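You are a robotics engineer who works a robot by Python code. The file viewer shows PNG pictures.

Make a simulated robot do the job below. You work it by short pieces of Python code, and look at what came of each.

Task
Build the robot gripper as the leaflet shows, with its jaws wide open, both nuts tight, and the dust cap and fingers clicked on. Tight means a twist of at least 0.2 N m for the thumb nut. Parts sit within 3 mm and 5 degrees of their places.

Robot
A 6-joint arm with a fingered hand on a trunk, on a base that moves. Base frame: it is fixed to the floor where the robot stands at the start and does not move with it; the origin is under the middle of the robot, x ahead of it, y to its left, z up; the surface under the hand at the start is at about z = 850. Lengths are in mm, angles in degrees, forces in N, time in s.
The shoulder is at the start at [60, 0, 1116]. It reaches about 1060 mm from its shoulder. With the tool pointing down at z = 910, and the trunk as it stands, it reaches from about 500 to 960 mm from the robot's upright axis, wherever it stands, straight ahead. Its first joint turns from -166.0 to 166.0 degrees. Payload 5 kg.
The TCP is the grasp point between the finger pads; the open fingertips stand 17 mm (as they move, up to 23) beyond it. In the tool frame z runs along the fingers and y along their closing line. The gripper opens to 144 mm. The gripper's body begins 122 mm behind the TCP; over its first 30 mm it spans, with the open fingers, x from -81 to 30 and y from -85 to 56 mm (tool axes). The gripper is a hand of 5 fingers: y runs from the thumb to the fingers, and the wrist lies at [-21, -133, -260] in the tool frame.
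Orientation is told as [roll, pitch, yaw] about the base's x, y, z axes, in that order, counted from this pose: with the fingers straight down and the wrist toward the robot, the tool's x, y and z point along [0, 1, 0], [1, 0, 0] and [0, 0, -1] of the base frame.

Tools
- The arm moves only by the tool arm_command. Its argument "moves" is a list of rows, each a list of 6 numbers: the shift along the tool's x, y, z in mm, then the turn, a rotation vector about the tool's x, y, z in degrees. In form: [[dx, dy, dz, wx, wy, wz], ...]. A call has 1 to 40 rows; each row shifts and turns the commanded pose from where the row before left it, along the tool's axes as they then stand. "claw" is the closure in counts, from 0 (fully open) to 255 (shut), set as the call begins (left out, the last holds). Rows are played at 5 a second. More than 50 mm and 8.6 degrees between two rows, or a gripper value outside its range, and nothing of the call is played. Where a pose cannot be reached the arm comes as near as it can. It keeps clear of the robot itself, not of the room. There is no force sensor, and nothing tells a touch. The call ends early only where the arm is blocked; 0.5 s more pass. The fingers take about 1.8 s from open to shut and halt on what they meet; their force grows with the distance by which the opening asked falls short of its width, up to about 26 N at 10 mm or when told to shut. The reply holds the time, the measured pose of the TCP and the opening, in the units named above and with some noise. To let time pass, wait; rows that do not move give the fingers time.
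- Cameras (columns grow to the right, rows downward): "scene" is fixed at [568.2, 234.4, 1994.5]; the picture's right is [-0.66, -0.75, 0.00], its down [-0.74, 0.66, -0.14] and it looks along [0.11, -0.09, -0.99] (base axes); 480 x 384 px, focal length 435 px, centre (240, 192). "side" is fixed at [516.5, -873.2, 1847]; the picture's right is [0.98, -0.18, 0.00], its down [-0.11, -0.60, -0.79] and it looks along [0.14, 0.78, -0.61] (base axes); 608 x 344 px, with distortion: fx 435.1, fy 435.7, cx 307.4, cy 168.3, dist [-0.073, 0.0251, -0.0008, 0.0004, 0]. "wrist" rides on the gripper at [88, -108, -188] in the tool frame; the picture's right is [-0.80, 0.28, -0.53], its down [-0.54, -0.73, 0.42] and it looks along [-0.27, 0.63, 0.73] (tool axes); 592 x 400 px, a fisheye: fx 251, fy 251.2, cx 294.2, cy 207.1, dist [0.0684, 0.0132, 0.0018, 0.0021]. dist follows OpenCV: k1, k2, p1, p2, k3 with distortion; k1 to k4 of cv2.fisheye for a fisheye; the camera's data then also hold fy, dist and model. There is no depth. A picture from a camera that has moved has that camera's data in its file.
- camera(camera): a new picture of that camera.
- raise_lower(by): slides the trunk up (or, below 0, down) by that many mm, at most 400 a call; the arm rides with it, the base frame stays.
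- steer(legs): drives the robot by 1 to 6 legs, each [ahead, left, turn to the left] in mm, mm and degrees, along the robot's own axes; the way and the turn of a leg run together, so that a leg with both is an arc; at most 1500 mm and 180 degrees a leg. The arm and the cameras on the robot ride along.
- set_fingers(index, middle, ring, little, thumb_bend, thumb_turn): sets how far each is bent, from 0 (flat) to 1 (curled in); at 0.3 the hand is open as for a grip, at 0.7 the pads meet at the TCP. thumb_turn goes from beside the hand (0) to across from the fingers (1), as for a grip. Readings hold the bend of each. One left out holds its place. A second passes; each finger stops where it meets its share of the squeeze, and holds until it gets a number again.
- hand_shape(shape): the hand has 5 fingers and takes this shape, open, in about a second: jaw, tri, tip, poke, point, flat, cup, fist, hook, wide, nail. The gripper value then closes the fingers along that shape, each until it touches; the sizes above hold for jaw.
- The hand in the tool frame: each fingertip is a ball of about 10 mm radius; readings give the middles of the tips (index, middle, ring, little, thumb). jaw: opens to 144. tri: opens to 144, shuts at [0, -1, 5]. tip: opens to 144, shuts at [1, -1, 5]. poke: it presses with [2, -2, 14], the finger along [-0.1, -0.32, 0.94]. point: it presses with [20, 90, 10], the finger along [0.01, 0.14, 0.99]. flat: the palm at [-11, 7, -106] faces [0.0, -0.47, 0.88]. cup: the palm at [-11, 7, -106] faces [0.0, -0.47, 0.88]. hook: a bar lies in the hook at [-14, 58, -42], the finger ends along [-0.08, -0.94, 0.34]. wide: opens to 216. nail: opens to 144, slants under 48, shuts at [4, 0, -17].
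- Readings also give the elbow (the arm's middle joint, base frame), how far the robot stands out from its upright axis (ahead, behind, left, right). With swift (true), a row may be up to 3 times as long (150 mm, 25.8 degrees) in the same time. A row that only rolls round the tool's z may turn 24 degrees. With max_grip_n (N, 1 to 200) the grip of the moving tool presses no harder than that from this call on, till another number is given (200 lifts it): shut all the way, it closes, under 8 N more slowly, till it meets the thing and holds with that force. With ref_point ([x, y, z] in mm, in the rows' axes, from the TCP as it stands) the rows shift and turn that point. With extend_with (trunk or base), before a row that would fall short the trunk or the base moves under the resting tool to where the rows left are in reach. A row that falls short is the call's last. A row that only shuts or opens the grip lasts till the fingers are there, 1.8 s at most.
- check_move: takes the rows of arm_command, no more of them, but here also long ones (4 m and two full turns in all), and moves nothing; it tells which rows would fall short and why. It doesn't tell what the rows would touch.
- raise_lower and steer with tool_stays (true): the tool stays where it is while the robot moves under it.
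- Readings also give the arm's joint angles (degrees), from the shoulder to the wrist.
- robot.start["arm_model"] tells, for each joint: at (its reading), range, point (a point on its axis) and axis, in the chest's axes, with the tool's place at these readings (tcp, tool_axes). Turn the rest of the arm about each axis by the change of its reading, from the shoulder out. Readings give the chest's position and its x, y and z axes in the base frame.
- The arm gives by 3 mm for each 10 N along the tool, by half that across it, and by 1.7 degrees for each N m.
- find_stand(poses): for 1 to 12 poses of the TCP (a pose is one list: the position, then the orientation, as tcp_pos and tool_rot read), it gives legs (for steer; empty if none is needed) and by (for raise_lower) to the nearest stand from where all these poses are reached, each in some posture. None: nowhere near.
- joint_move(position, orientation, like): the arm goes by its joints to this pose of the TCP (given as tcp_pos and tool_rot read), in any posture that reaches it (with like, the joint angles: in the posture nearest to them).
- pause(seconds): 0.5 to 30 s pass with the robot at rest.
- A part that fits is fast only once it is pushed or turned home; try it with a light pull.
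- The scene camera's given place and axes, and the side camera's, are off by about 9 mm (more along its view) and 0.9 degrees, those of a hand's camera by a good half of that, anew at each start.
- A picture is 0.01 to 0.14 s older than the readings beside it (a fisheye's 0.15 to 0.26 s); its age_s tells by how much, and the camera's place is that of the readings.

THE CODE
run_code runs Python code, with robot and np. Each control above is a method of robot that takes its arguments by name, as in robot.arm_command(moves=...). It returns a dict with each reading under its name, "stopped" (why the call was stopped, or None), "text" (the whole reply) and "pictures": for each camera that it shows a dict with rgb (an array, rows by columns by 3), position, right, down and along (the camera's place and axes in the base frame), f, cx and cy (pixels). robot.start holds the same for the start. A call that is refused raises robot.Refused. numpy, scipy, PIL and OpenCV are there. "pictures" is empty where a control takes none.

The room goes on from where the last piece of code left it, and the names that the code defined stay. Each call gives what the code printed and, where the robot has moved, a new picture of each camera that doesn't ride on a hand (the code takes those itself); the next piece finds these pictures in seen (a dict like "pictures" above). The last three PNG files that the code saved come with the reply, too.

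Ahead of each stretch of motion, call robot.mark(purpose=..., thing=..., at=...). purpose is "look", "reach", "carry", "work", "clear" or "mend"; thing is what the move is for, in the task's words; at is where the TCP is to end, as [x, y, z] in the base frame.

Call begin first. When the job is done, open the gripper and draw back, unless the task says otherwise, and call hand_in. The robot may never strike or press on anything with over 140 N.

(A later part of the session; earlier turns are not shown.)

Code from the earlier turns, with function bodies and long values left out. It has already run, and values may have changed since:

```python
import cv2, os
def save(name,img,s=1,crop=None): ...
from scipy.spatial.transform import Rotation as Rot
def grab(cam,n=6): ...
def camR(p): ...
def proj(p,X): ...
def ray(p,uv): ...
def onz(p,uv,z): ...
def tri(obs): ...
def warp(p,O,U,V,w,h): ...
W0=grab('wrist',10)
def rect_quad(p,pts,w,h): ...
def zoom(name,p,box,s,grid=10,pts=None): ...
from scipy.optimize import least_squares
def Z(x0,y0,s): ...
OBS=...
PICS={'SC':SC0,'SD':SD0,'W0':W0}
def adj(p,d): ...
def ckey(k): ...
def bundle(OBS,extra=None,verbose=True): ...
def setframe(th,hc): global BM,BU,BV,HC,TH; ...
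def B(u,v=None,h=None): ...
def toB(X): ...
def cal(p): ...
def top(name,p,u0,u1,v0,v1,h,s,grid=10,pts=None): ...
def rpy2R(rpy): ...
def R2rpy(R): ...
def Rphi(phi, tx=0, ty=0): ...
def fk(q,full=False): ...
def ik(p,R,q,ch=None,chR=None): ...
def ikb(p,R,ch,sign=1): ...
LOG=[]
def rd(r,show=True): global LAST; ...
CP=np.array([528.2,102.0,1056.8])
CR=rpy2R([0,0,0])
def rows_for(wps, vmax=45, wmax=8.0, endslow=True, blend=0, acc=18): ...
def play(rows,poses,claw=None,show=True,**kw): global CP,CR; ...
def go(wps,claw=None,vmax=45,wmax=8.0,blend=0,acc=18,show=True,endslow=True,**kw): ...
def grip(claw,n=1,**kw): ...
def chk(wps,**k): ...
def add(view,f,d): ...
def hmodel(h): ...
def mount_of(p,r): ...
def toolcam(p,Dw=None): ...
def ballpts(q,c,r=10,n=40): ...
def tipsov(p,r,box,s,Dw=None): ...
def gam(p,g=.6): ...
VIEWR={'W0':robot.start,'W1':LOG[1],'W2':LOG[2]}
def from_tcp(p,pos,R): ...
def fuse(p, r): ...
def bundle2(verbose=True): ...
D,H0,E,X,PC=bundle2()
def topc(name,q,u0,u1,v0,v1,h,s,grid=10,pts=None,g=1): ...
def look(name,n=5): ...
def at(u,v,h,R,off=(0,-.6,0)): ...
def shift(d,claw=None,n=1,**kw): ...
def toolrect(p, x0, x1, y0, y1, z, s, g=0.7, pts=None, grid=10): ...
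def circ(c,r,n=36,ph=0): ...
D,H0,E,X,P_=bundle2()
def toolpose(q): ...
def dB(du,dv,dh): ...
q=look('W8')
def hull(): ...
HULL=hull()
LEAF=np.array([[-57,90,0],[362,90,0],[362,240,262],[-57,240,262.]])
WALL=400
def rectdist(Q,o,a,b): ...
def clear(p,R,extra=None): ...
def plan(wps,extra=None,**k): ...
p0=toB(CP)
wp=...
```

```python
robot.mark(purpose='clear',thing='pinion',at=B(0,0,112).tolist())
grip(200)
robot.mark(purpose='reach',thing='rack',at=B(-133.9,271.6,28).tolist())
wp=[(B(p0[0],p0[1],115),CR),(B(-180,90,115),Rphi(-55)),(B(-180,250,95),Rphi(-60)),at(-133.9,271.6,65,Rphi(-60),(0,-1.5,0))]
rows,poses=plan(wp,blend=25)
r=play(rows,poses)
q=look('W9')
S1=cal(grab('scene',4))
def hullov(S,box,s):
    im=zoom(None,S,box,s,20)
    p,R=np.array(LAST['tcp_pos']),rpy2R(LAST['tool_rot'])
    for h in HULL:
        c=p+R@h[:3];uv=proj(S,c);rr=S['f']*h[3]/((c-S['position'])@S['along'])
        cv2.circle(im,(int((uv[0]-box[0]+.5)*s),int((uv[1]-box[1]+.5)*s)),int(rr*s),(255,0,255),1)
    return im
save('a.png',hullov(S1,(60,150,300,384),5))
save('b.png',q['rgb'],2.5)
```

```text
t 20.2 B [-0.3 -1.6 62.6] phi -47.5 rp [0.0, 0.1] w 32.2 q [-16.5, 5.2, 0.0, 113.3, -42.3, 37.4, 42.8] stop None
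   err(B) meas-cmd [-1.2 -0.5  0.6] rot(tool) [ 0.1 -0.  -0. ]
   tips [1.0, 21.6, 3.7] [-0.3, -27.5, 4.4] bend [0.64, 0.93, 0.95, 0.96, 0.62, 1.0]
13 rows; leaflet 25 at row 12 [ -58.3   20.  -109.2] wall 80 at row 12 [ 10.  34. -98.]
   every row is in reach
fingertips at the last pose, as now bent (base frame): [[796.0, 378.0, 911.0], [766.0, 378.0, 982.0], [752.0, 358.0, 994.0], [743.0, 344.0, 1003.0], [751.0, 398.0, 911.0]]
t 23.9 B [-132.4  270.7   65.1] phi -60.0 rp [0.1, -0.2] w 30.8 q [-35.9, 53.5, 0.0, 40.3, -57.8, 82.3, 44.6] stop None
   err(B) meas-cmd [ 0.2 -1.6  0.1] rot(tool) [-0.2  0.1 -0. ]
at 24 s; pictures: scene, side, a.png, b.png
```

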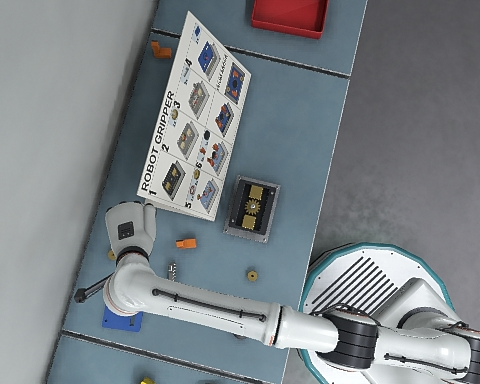

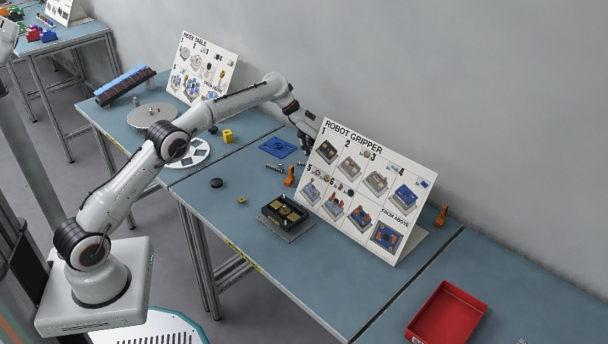

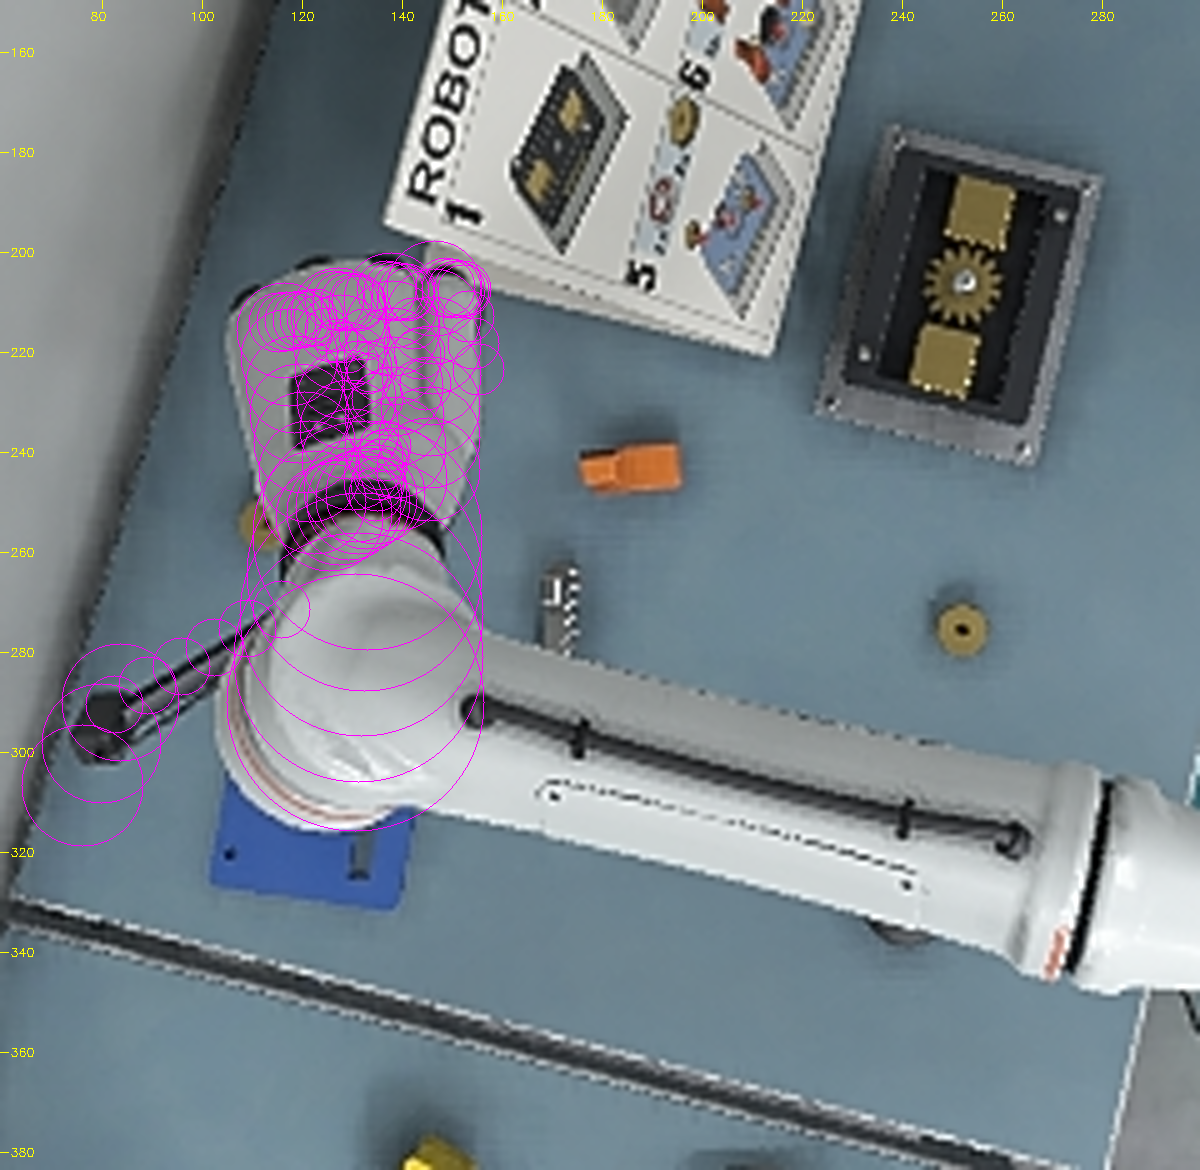

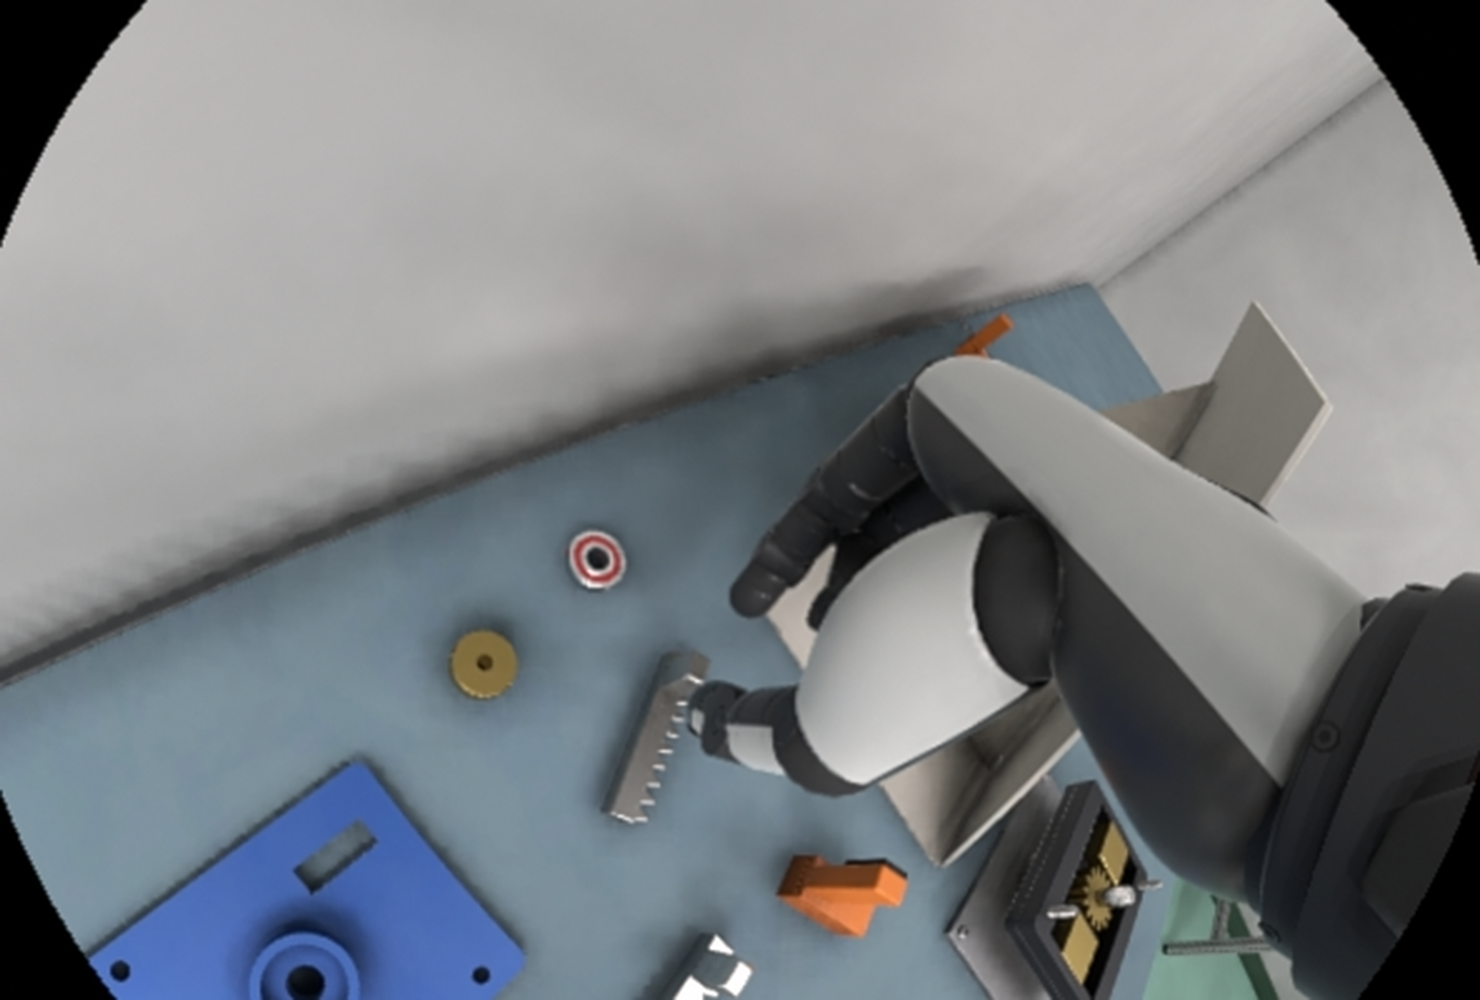

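```python
zoom('a.png',gam(q,.8),(165,195,325,345),9,10)
zoom('b.png',gam(q,.8),(20,290,470,400),3.5,20)
topc('c.png',S1,-30,30,-30,30,45,12,10,circ((0,0),20,14,90))
```

```text
at 24 s; pictures: a.png, b.png, c.png
```

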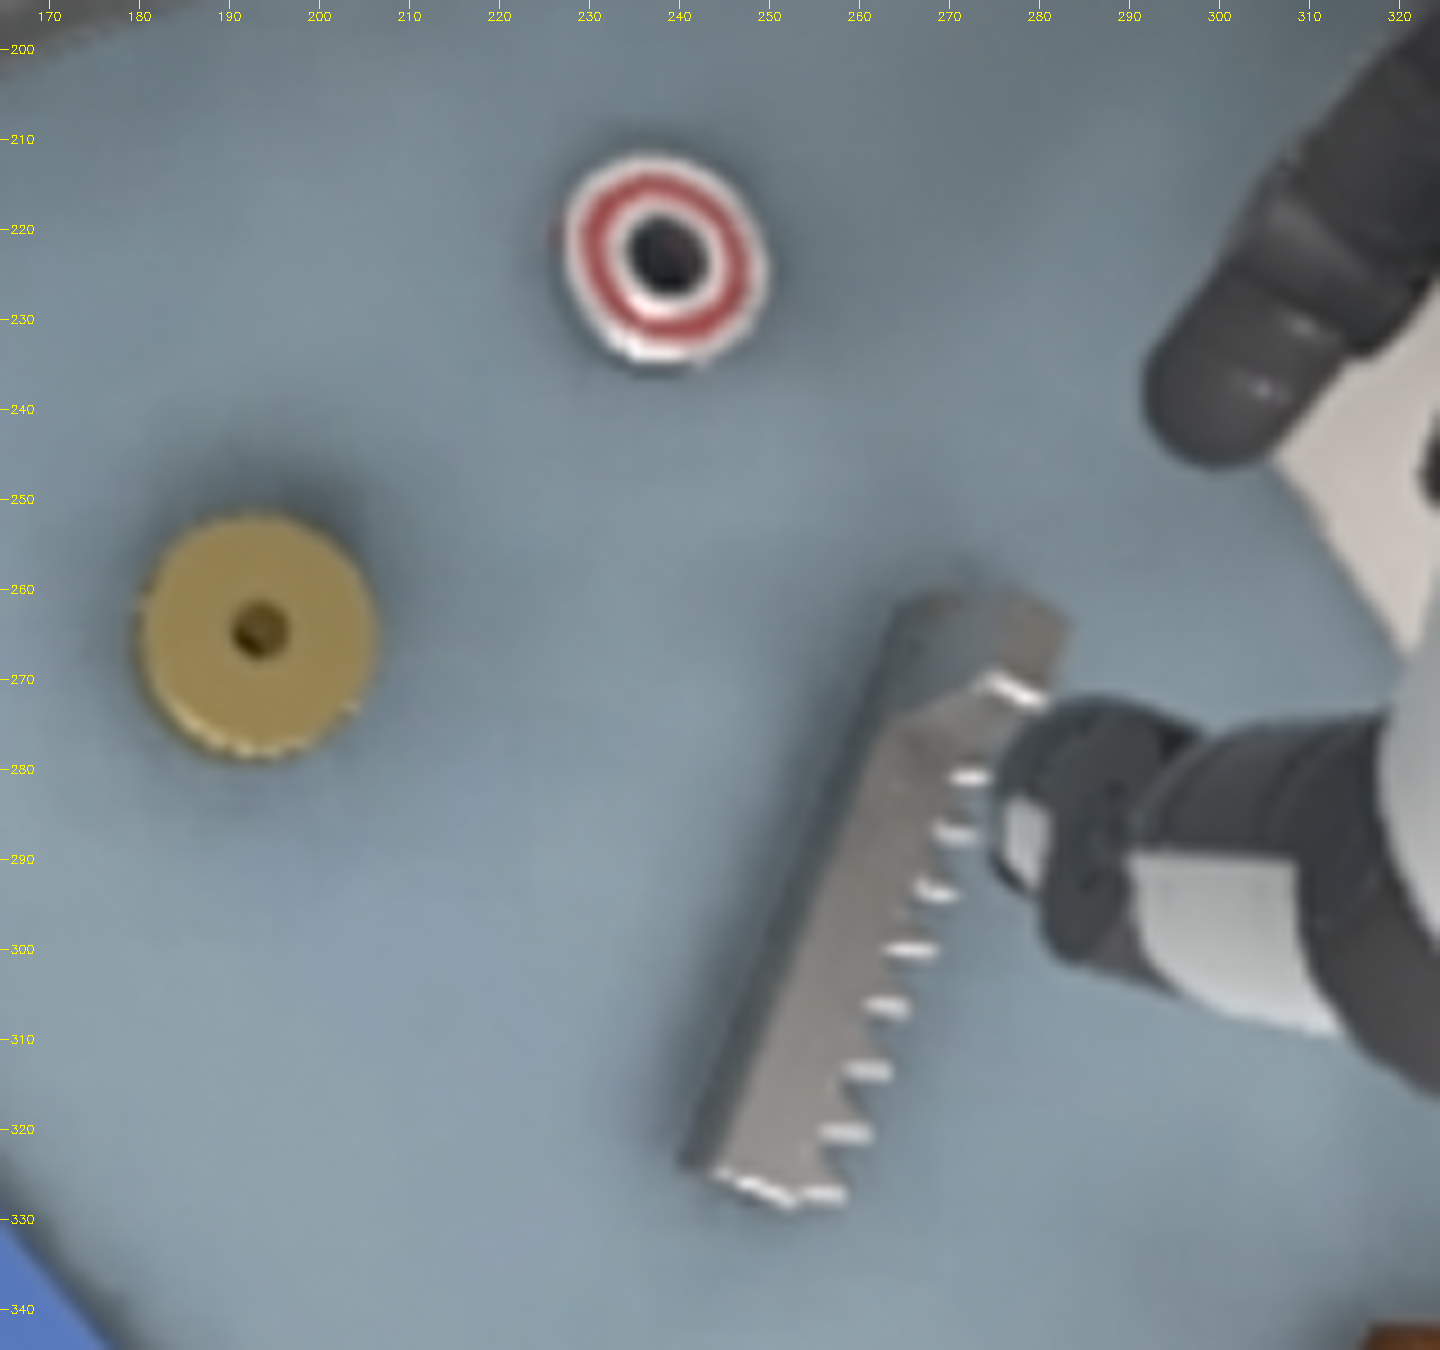

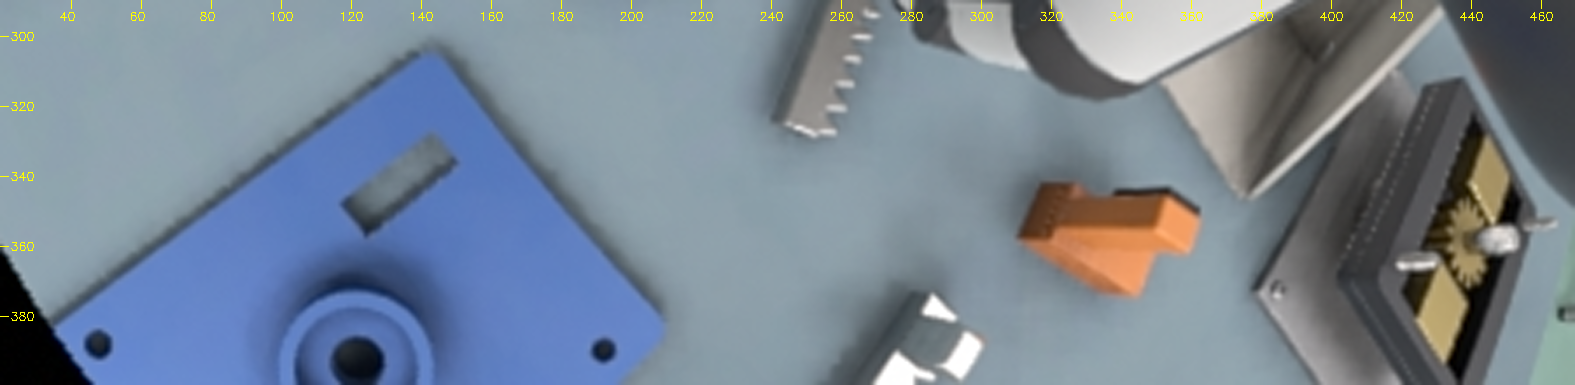

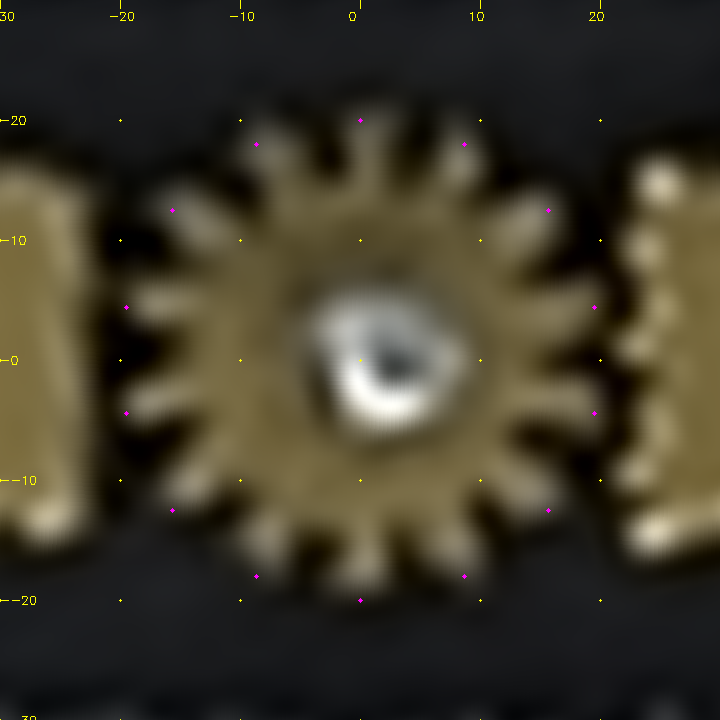

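```python
add('W9',Z(165,195,9),dict(bear=(667,255),nutB=(261,631),rack2peg=(1029,647)))
add('W9',Z(20,290,3.5),dict(covLB=(98,344),covRF=(604,350),scrLB=(1277,289),pLB=(1255,291),leafBL=(1247,199),rack1peg=(963,356)))
OBS['rack2peg'].pop('SC',None)
PICS['W9']=fuse(W9,VIEWR['W9'])
D,H0,E,X,P_=bundle2();PC.update(P_)
setframe(np.radians(H0[2]),[H0[0],H0[1],850]);TC=toolcam(W0)
for n in X:
    if n not in hmodel(H0):print(n,toB(X[n]))
p,R=toolpose(PC['W9']);print(toB(p),R2rpy(R),toB(CP))
def lines(im,q,segs,box,s,col=(255,0,255)):
    for S in segs:
        S=np.asarray(S,float)
        P=np.vstack([np.linspace(S[i],S[i+1],6) for i in range(len(S)-1)])
        uv=(proj(q,P)-box[:2]+.5)*s
        cv2.polylines(im,[np.round(uv*8).astype(np.int32)],False,col,1,cv2.LINE_AA,3)
    return im
def overlay(q,segs,box,s,g=.8,col=(255,0,255)):
    return lines(zoom(None,gam(q,g),box,s,10),q,segs,np.array(box),s,col)
RK=dict(L=78.5,peg=27.3,pl=14,pw=8,back=4.5,root=-6,tip=-11.6,hb=11,hp=32)
def rackmodel(k=RK):
    # origin under the peg's middle; a along toward the peg end, b toward the back
    a0=-k['peg']-k['L']/2;a1=-k['peg']+k['L']/2;o=[(a1,k['back']),(a0,k['back']),(a0,k['root'])]
    for i in range(10):
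        c=a0+7.854*(i+.5);o+=[(c-3,k['root']),(c-.9,k['tip']),(c+.9,k['tip']),(c+3,k['root'])]
    o+=[(a1,k['root']),(a1,k['back'])]
    S=[[(a,b,k['hb']) for a,b in o],[(a0,k['back'],k['hb']),(a0,k['back'],0),(a1,k['back'],0)]]
    l,w=k['pl']/2,k['pw']/2
    S+=[[(l,w,k['hp']),(-l,w,k['hp']),(-l,-w,k['hp']),(l,-w,k['hp']),(l,w,k['hp'])],[(-l,w,k['hp']),(-l,w,k['hb']),(l,w,k['hb'])]]
    return [np.array(x,float) for x in S]
def place(segs,u,v,h,ang):
    M=Rot.from_euler('z',ang,degrees=True).as_matrix();return [B(S@M.T+[u,v,h]) for S in segs]
pg=toB(X['rack2peg'])
sg=place(rackmodel(),pg[0],pg[1],pg[2]-32,30)
save('a.png',overlay(PC['W9'],sg,(230,250,300,340),12))
topc('b.png',PC['W9'],-205,-110,225,295,11,12,10,g=.8)
save('c.png',overlay(PC['W2'],sg,(0,45,70,100),14))
```

```text
[[ 4.11 -0.29 -7.06 -0.09  0.44 -0.59]
 [ 1.89 -0.47 -0.27 -0.24  0.1  -0.06]
 [-2.76 -1.16 -8.15 -0.62  0.24 -0.01]] 
sd wrist [0.67 0.79 1.94 0.11 0.09 0.11]
[[ 0.23  0.27  0.24 -0.15  0.11 -0.03]
 [ 0.09  0.35  0.05 -0.09  0.01 -0.02]
 [-0.47  0.39  0.28  0.07  0.   -0.01]
 [-0.38 -0.14  0.17  0.03 -0.06  0.01]
 [ 0.64 -0.78 -1.26  0.05 -0.03  0.07]
 [-0.23 -0.11  0.04 -0.02  0.02  0.01]]
cx,cy,th,hb,bu0,bu1,bv,hr,cv_,hp,su,sv,hs,qu,qv,hq,pu,pv,hpl
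 [628.19 122.52 -54.92  46.13  22.58  55.28  15.19  46.46  32.14  45.52  45.84  40.18  61.8   71.86  51.62   6.15  79.7   59.67   2.78]
tips [array([-0.1, -0.3]), array([-0.4, -0.2]), array([0.4, 0.6]), array([1.7, 0. ])]
  res leafBL W1 [ 1.1 -0.4]
  res LBL W0 [ 0.  -0.7]
nutA [-169.4  -42.2   14.1]
nutB [-203.6  319.2   15.5]
bear [-130.5  336.5    7.6]
cap [-306.4  -47.2   12.9]
pinion [143.8 -11.1  31.8]
covRF [-268.7  222.7    4.1]
covLB [-368.1  292.5    4.3]
leafBL [-56.9  89.4   3.1]
leafKL [-57.3 280.6   0.4]
leafTL [-57.  240.1 262.4]
leafTR [361.8 240.5 263.7]
leafBR [364.9  91.4   4.4]
fin2top [358.1 358.2  61.8]
fin1top [-136.2  154.8   64.7]
rack1peg [-199.6  164.2   34.2]
rack2peg [-134.4  271.6   35.2]
[-131.2  271.8   65.1] [  0.1  -0.2 -24.9] [-131.9  272.7   65. ]
at 24 s; pictures: a.png, b.png, c.png
```

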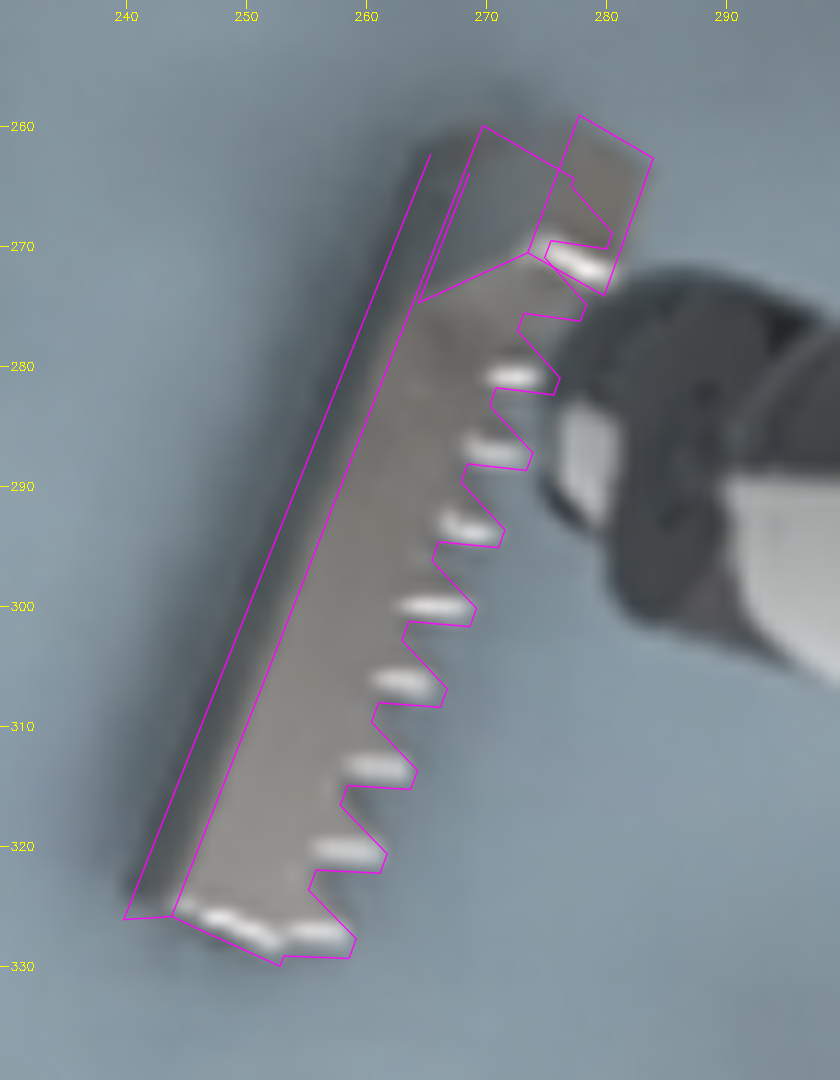

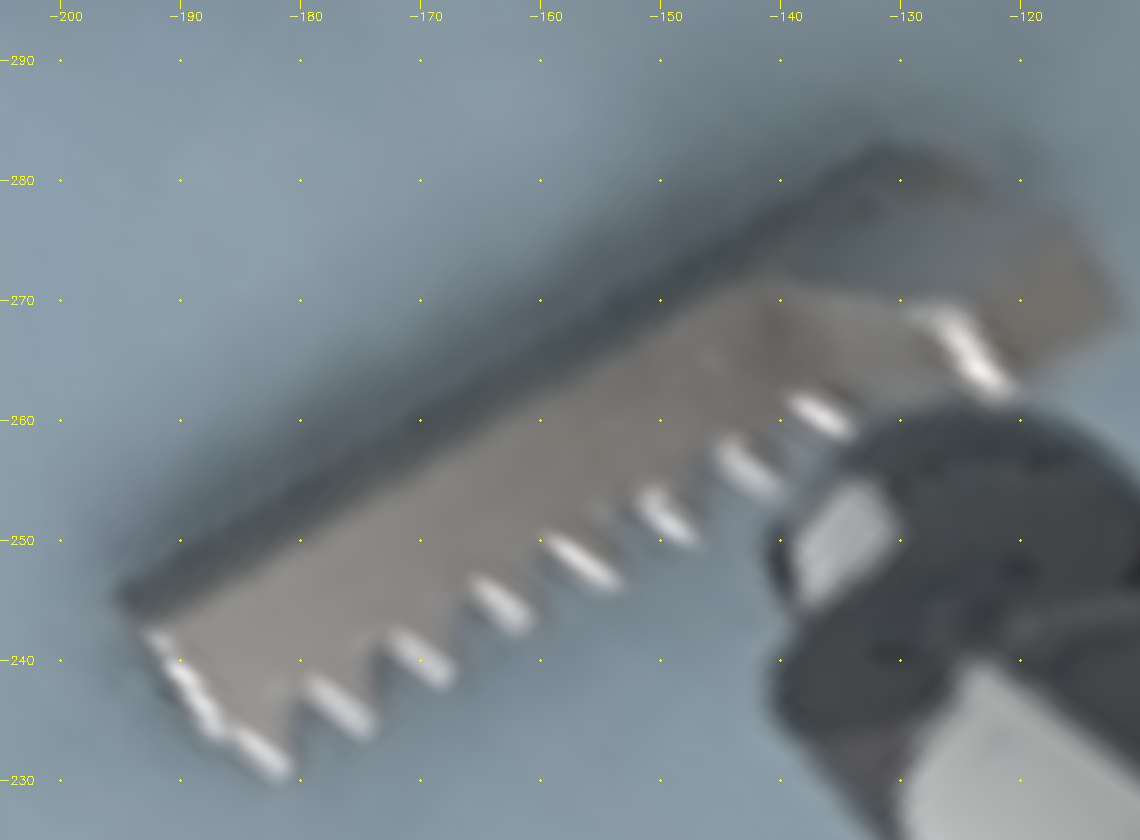

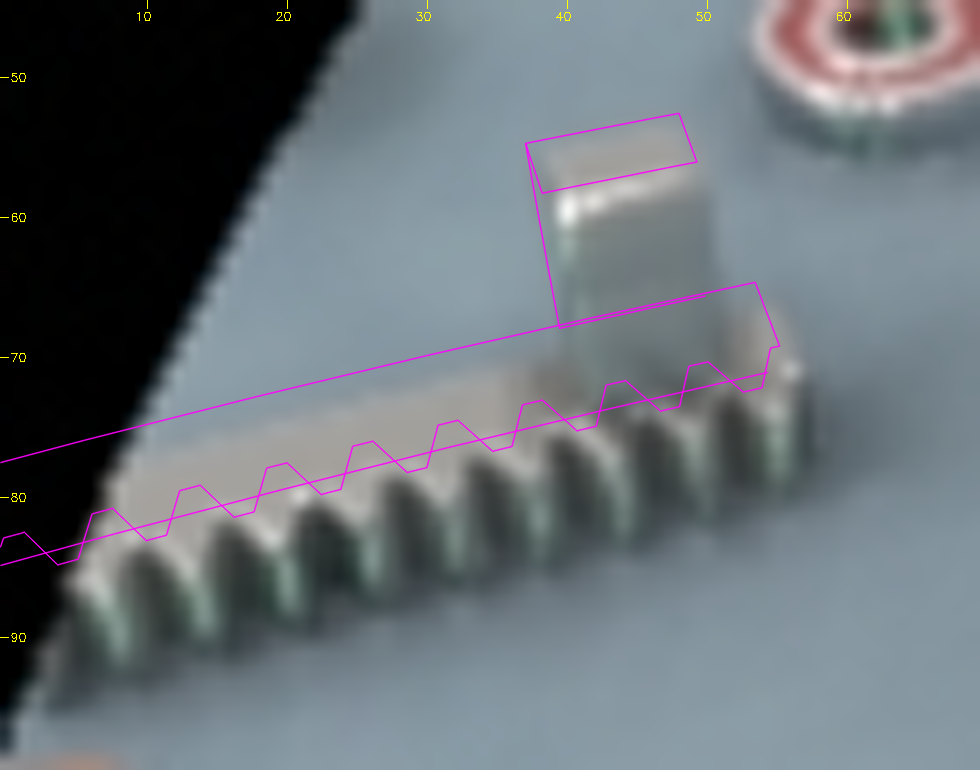

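```python
RK.update(hb=10,hp=34,peg=27.3,back=4.3,root=-5.8,tip=-11.2)
sg=place(rackmodel(),-133.3,271.5,0,30)
save('a.png',np.hstack([overlay(PC['W9'],sg,(230,250,300,340),9),cv2.resize(overlay(PC['W2'],sg,(0,40,70,100),13),(945,810))]))
```

```text
at 24 s; pictures: a.png
```

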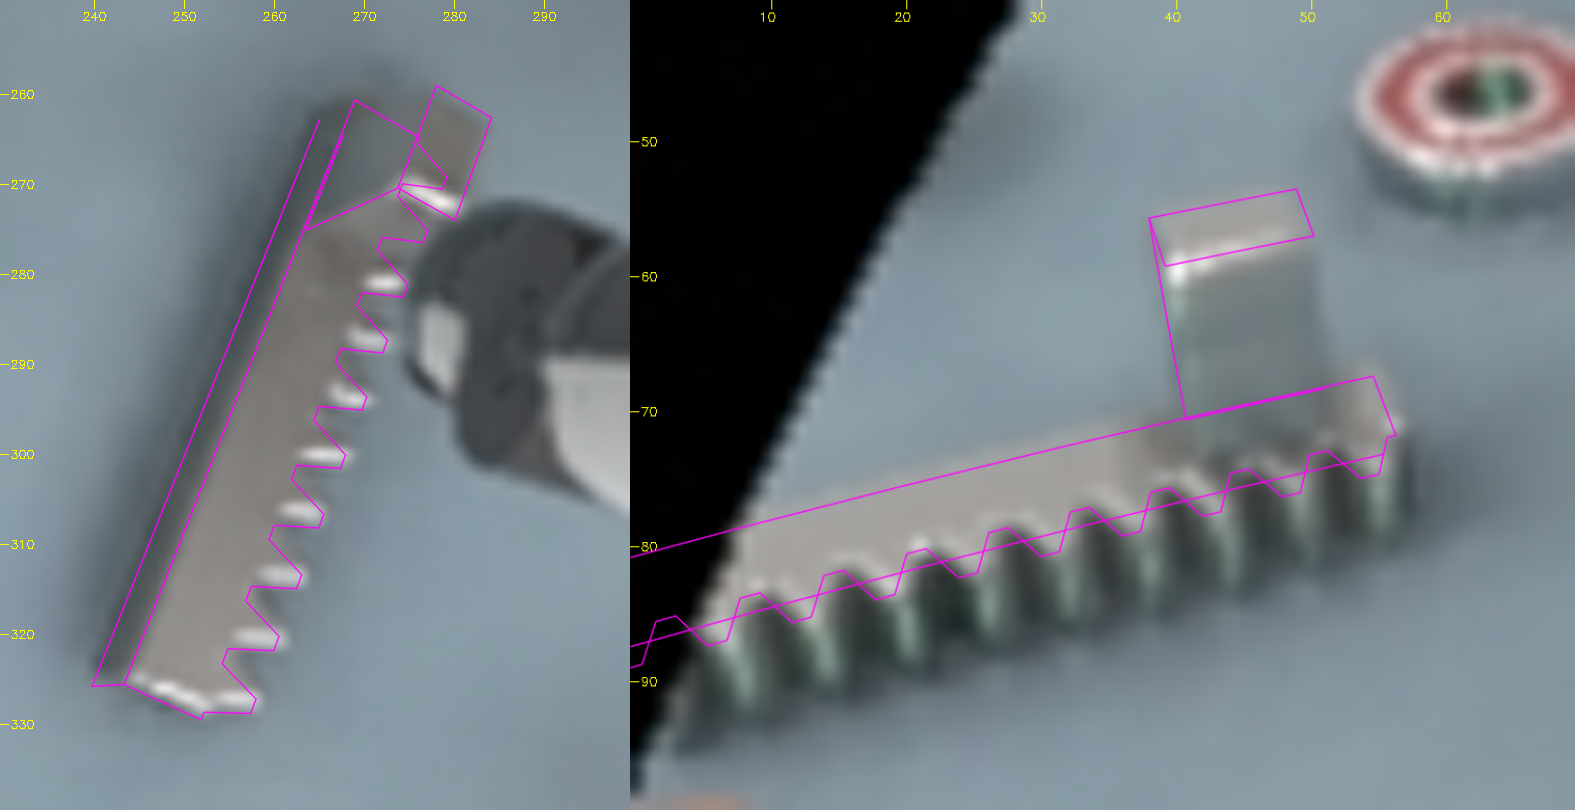

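```python
def aim(view,target,off,Rnew=None):
    # command that puts the tool point 'off' on the target, using the pose implied by a refined view
    p,R=toolpose(PC[view]);c0,R0_=VCMD[view];Rn=R0_ if Rnew is None else Rnew
    return (np.array(target)-Rn@np.array(off,float)+(c0-p),Rn)
VCMD={'W9':(CP.copy(),CR.copy())}
def look(name,n=5):
    p=grab('wrist',n);globals()[name]=p;VIEWR[name]=LOG[-1];VCMD[name]=(CP.copy(),CR.copy())
    q=cal(fuse(p,LOG[-1]));PC[name]=q;return q
t=aim('W9',B(-133.3,271.6,29),(.5,-.7,0))
r=go([(t[0]+[0,0,22],t[1]),t],vmax=15,acc=8)
q=look('W10')
def intool(segs,x,y,z,ang,tx=0,ty=0):
    # part upright; ang: direction of the part's +a axis, counted from the tool's +y anticlockwise seen from above
    M=np.array([[0,1,0],[1,0,0],[0,0,-1.]])@Rot.from_euler('z',ang,degrees=True).as_matrix()
    M=Rot.from_rotvec(np.radians([tx,ty,0])).as_matrix()@M
    piv=np.array([0,0,z-5.])
    return [(S-piv)@M.T+[x,y,5] for S in segs]
save('a.png',overlay(toolcam(W10),intool(rackmodel(),.5,-.7,29,0),(235,220,325,340),9))
```

```text
t 25.2 B [-132.1  272.9   30.1] phi -59.8 rp [0.1, 0.0] w 30.8 q [-35.9, 53.9, 0.0, 44.6, -57.1, 77.5, 49.2] stop None
   err(B) meas-cmd [1.1 0.6 1.2] rot(tool) [ 0.   0.1 -0.2]
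at 25 s; pictures: scene, side, a.png
```

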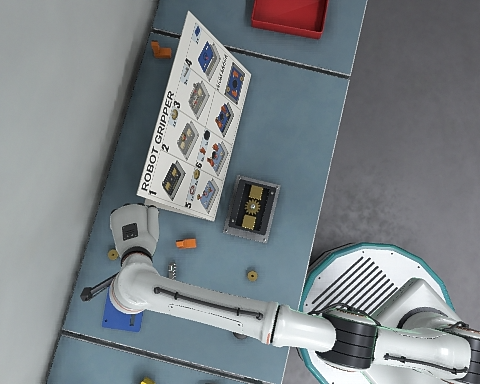

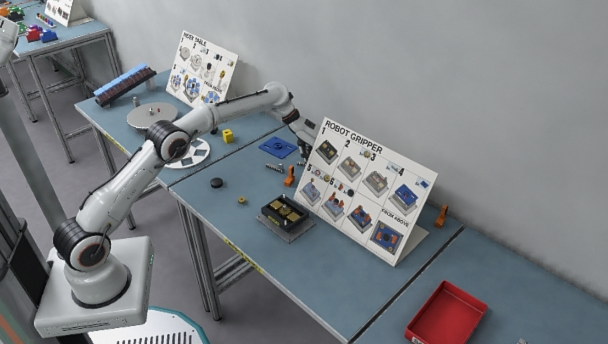

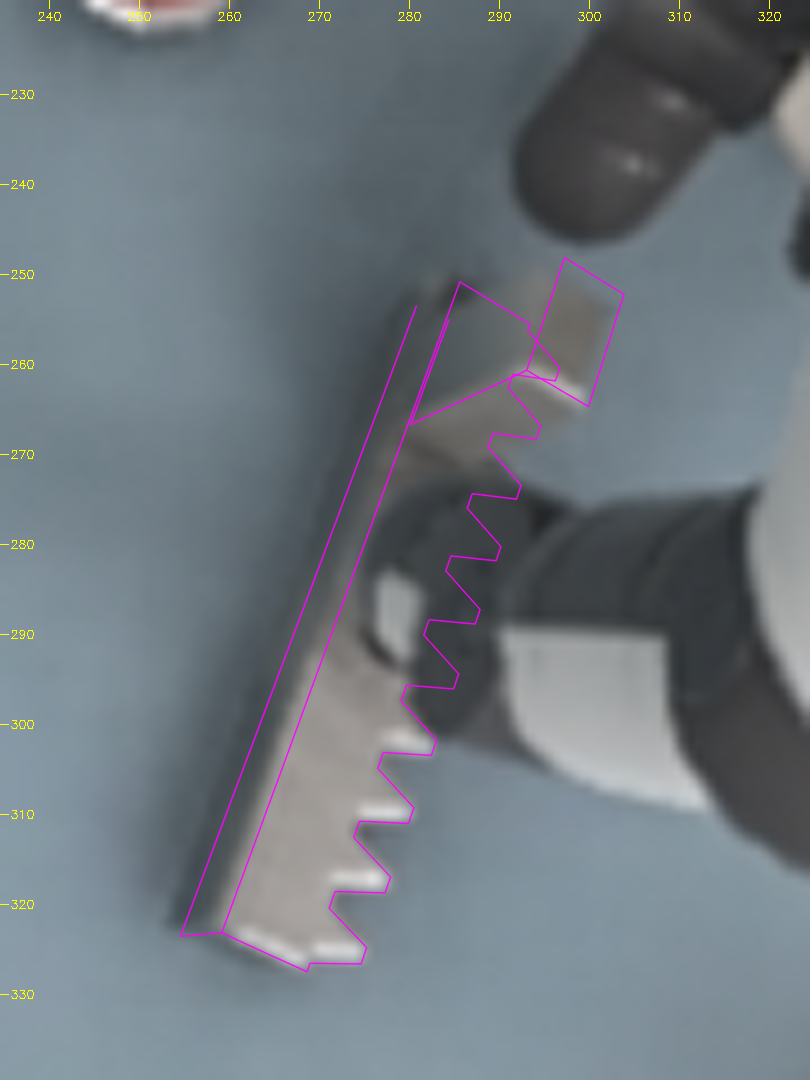

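```python
r=shift([.6,0,.5],claw=255,n=5,max_grip_n=22)
q=look('W11')
robot.mark(purpose='carry',thing='rack',at=B(43,27,64).tolist())
r=go([(dB(0,0,25),CR)],vmax=10,acc=5);print(r['fingertips'])
q=look('W12')
save('a.png',np.hstack([overlay(toolcam(w),intool(rackmodel(),.5,-.7,29.5,0),(245,230,325,340),9) for w in (W11,W12)]))
```

```text
t 27.3 B [-131.9  272.8   29.9] phi -60.0 rp [0.1, 0.2] w 4.9 q [-35.9, 54.0, 0.0, 44.5, -56.9, 77.7, 49.1] stop None
   err(B) meas-cmd [ 1.6 -0.1  1.5] rot(tool) [ 0.2  0.1 -0. ]
   tips [3.5, 10.8, 5.8] [1.2, -18.5, 4.3]
t 28.5 B [-132.4  273.4   52.7] phi -59.9 rp [0.0, 0.1] w 4.9 q [-35.9, 53.8, 0.0, 41.4, -57.5, 81.0, 45.9] stop None
   err(B) meas-cmd [ 1.1  0.5 -0.7] rot(tool) [ 0.1 -0.  -0.1]
[[1.9, 10.3, 5.5], [-12.1, -3.0, -83.1], [-35.5, -6.5, -92.4], [-52.1, -7.5, -100.3], [-2.2, -18.7, 4.3]]
at 29 s; pictures: scene, side, a.png
```

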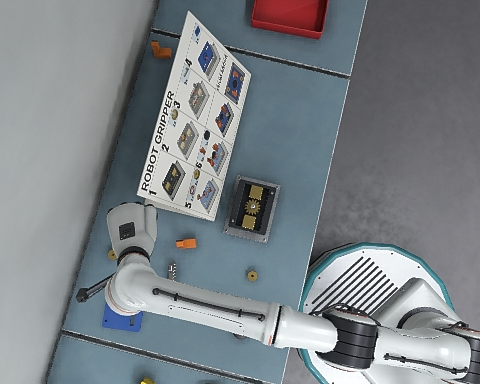

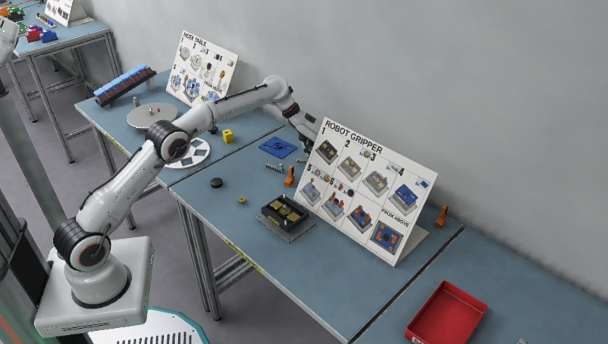

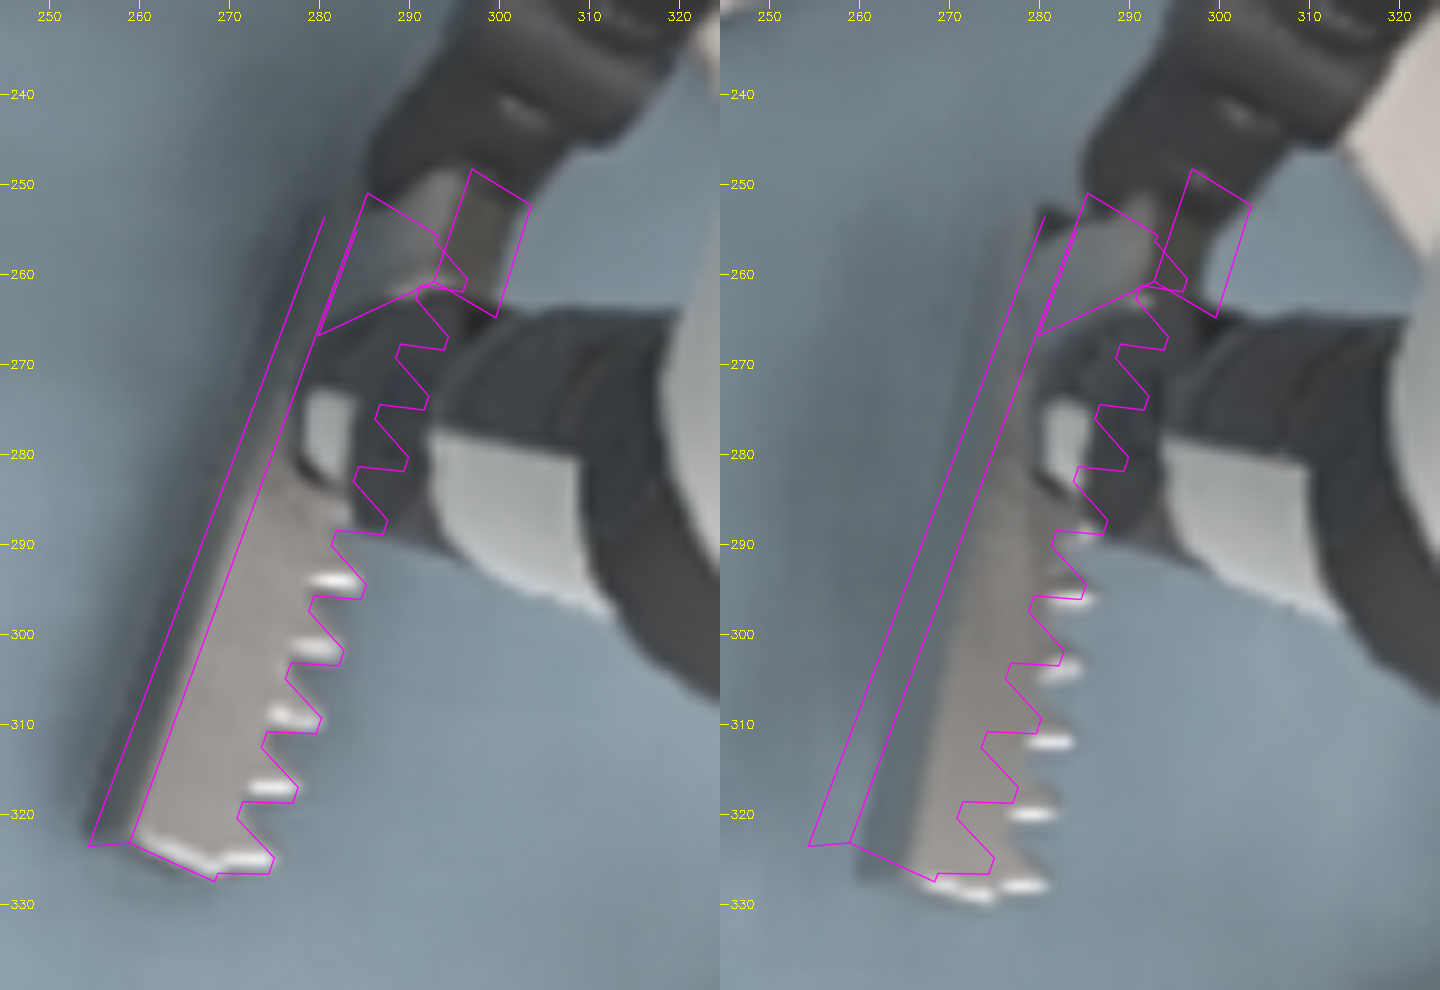

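```python
q=look('W13')
save('a.png',np.hstack([zoom(None,gam(w,.7),(248,235,315,338),11) for w in (W11,W13)]))
S2=cal(grab('side',6));S3=cal(grab('scene',6))
save('b.png',np.hstack([zoom(None,S2,(270,110,340,180),10),zoom(None,S3,(110,200,180,270),10)]))
```

```text
at 29 s; pictures: a.png, b.png
```

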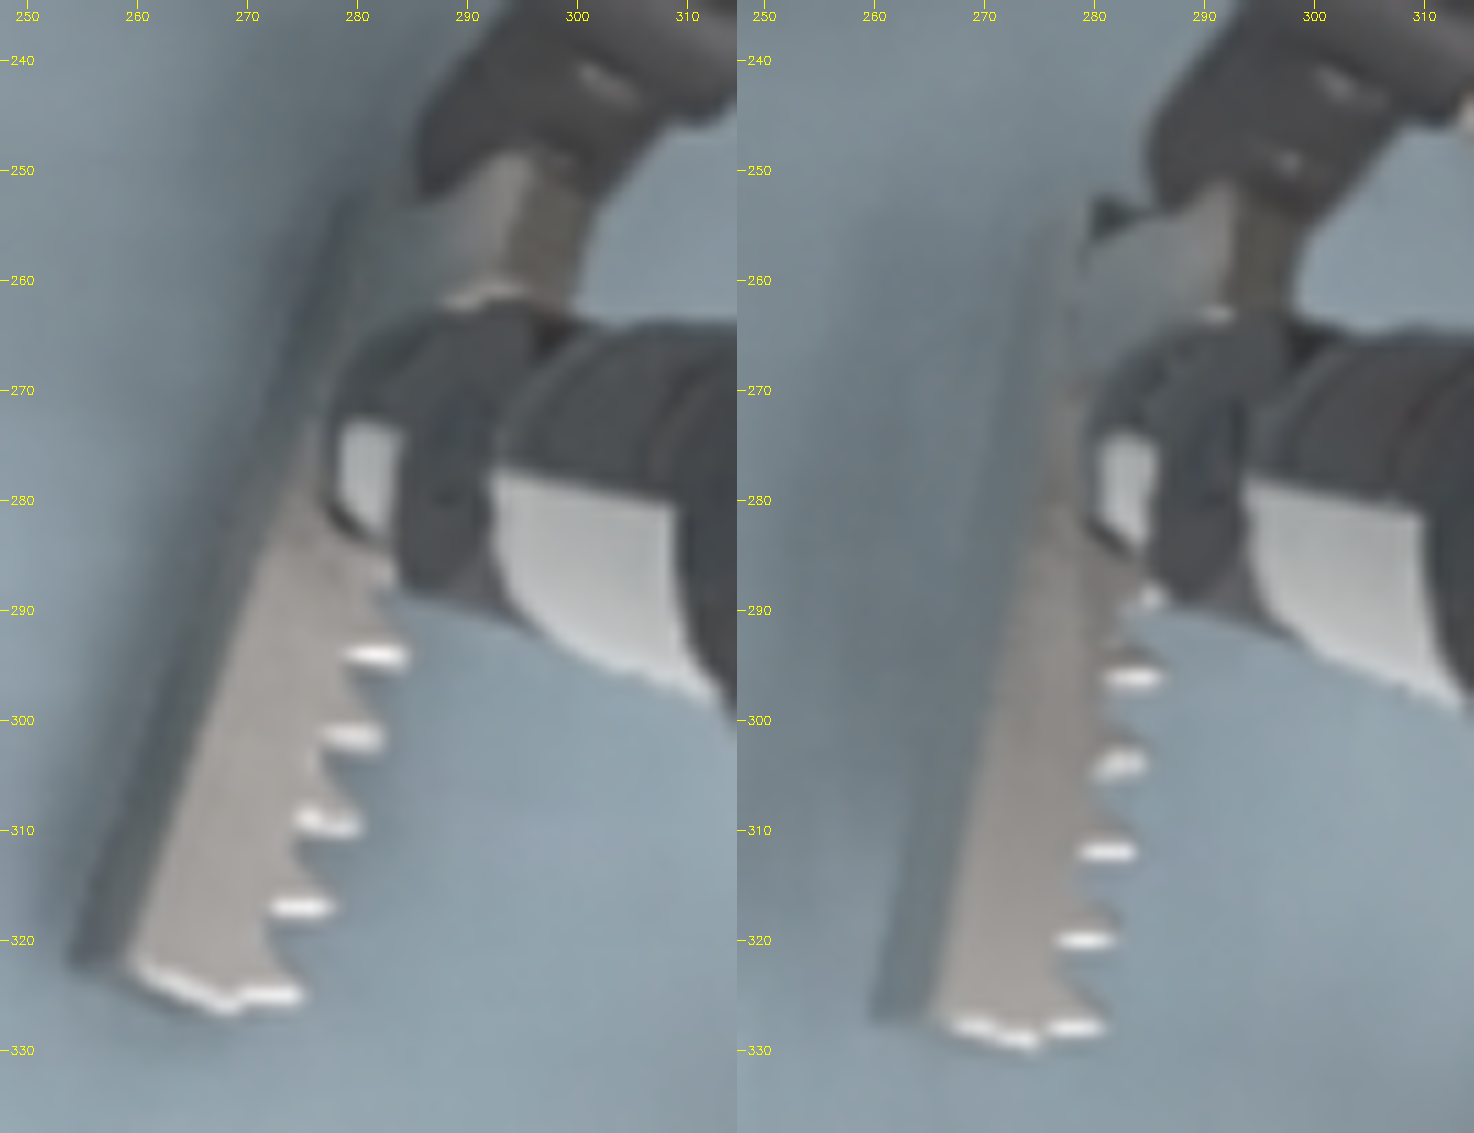

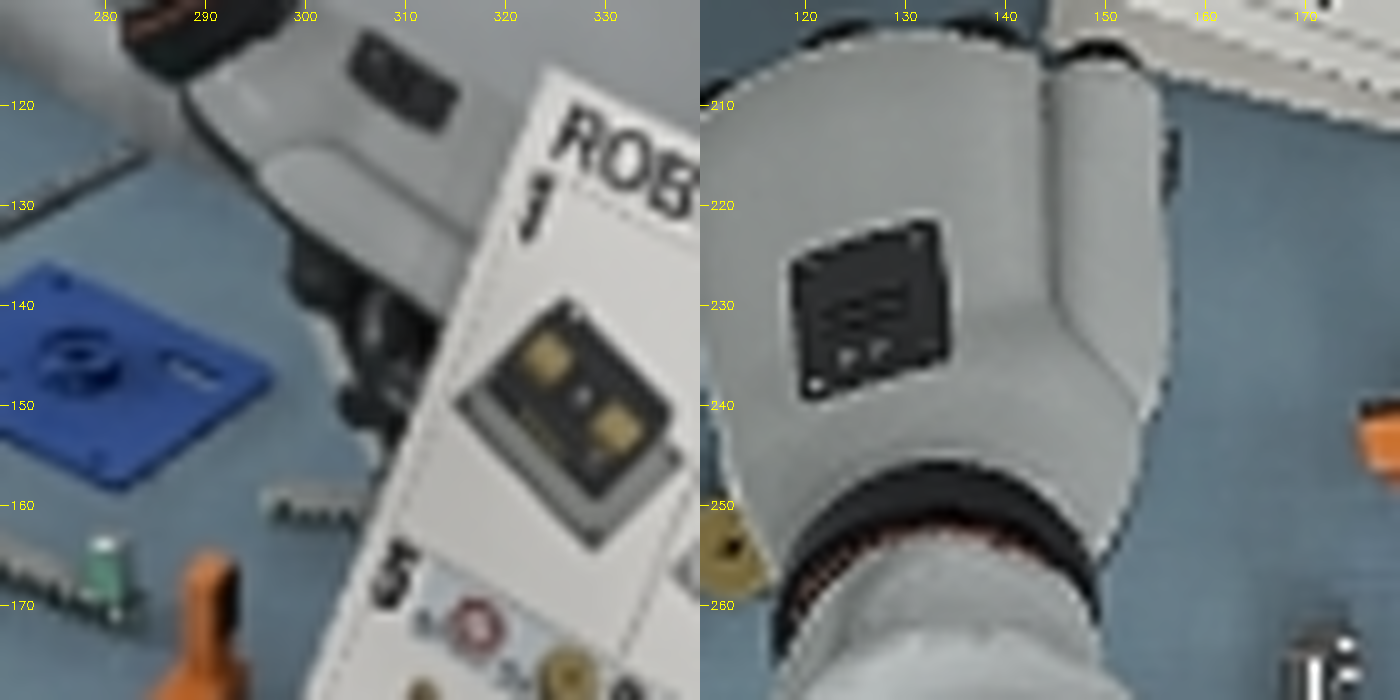

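```python
zz=Z(248,235,11)
pairs=[((375,654),(1133,677),10),((352,737),(1121,764),10),((328,823),(1106,852),10),((302,907),(1086,940),10),((272,995),(1076,1028),10),((128,962),(930,1016),10),((66,963),(868,1022),0),((505,288),(1232,314),34),((530,175),(1234,192),34),((575,295),(1296,312),34)]
HT=29.8
P3=np.array([onz(TC,zz(*a),HT-h) for a,b,h in pairs]);UV=np.array([zz(b[0]-737,b[1]) for a,b,h in pairs])
print(P3)
piv=np.array([1,-1,5.])
def mv(x,P): return Rot.from_rotvec(np.radians(x[3:])).apply(P-piv)+piv+x[:3]
s=least_squares(lambda x:np.r_[((proj(TC,mv(x,P3))-UV)/.4).ravel(),x[:3]/1.5,x[3:]/15],np.zeros(6))
print(s.x,np.sqrt(np.diag(np.linalg.inv(s.jac.T@s.jac))),s.fun[:20]*.4)
XR=s.x
sg=[mv(XR,S) for S in intool(rackmodel(),1,-.7,HT,0)]
Pw,Rw=np.array(LAST['tcp_pos']),rpy2R(LAST['tool_rot'])
save('a.png',np.hstack([overlay(toolcam(W13),sg,(248,235,315,338),9),cv2.resize(overlay(S2,[S@Rw.T+Pw for S in sg],(285,140,320,175),20),(927,927))]))
```

```text
[[ -7.1 -32.2  19.8]
 [ -7.6 -40.   19.8]
 [ -8.1 -47.9  19.8]
 [ -8.3 -55.6  19.8]
 [ -8.3 -63.6  19.8]
 [  4.8 -66.1  19.8]
 [  5.9 -66.3  29.8]
 [  3.7  -7.1  -4.2]
 [  4.8   3.7  -4.2]
 [ -2.8  -4.2  -4.2]]
[ 0.6 -1.7  1.5  0.4 -0.  -7.2] [0.5 0.4 1.  1.2 1.2 0.7] [-0.   0.  -0.1 -0.1  0.1 -0.   0.5 -0.1 -0.3  0.1  0.   0.2 -0.2 -0.1 -0.4 -0.1  0.5  0.2  0.  -0.2]
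at 29 s; pictures: a.png
```

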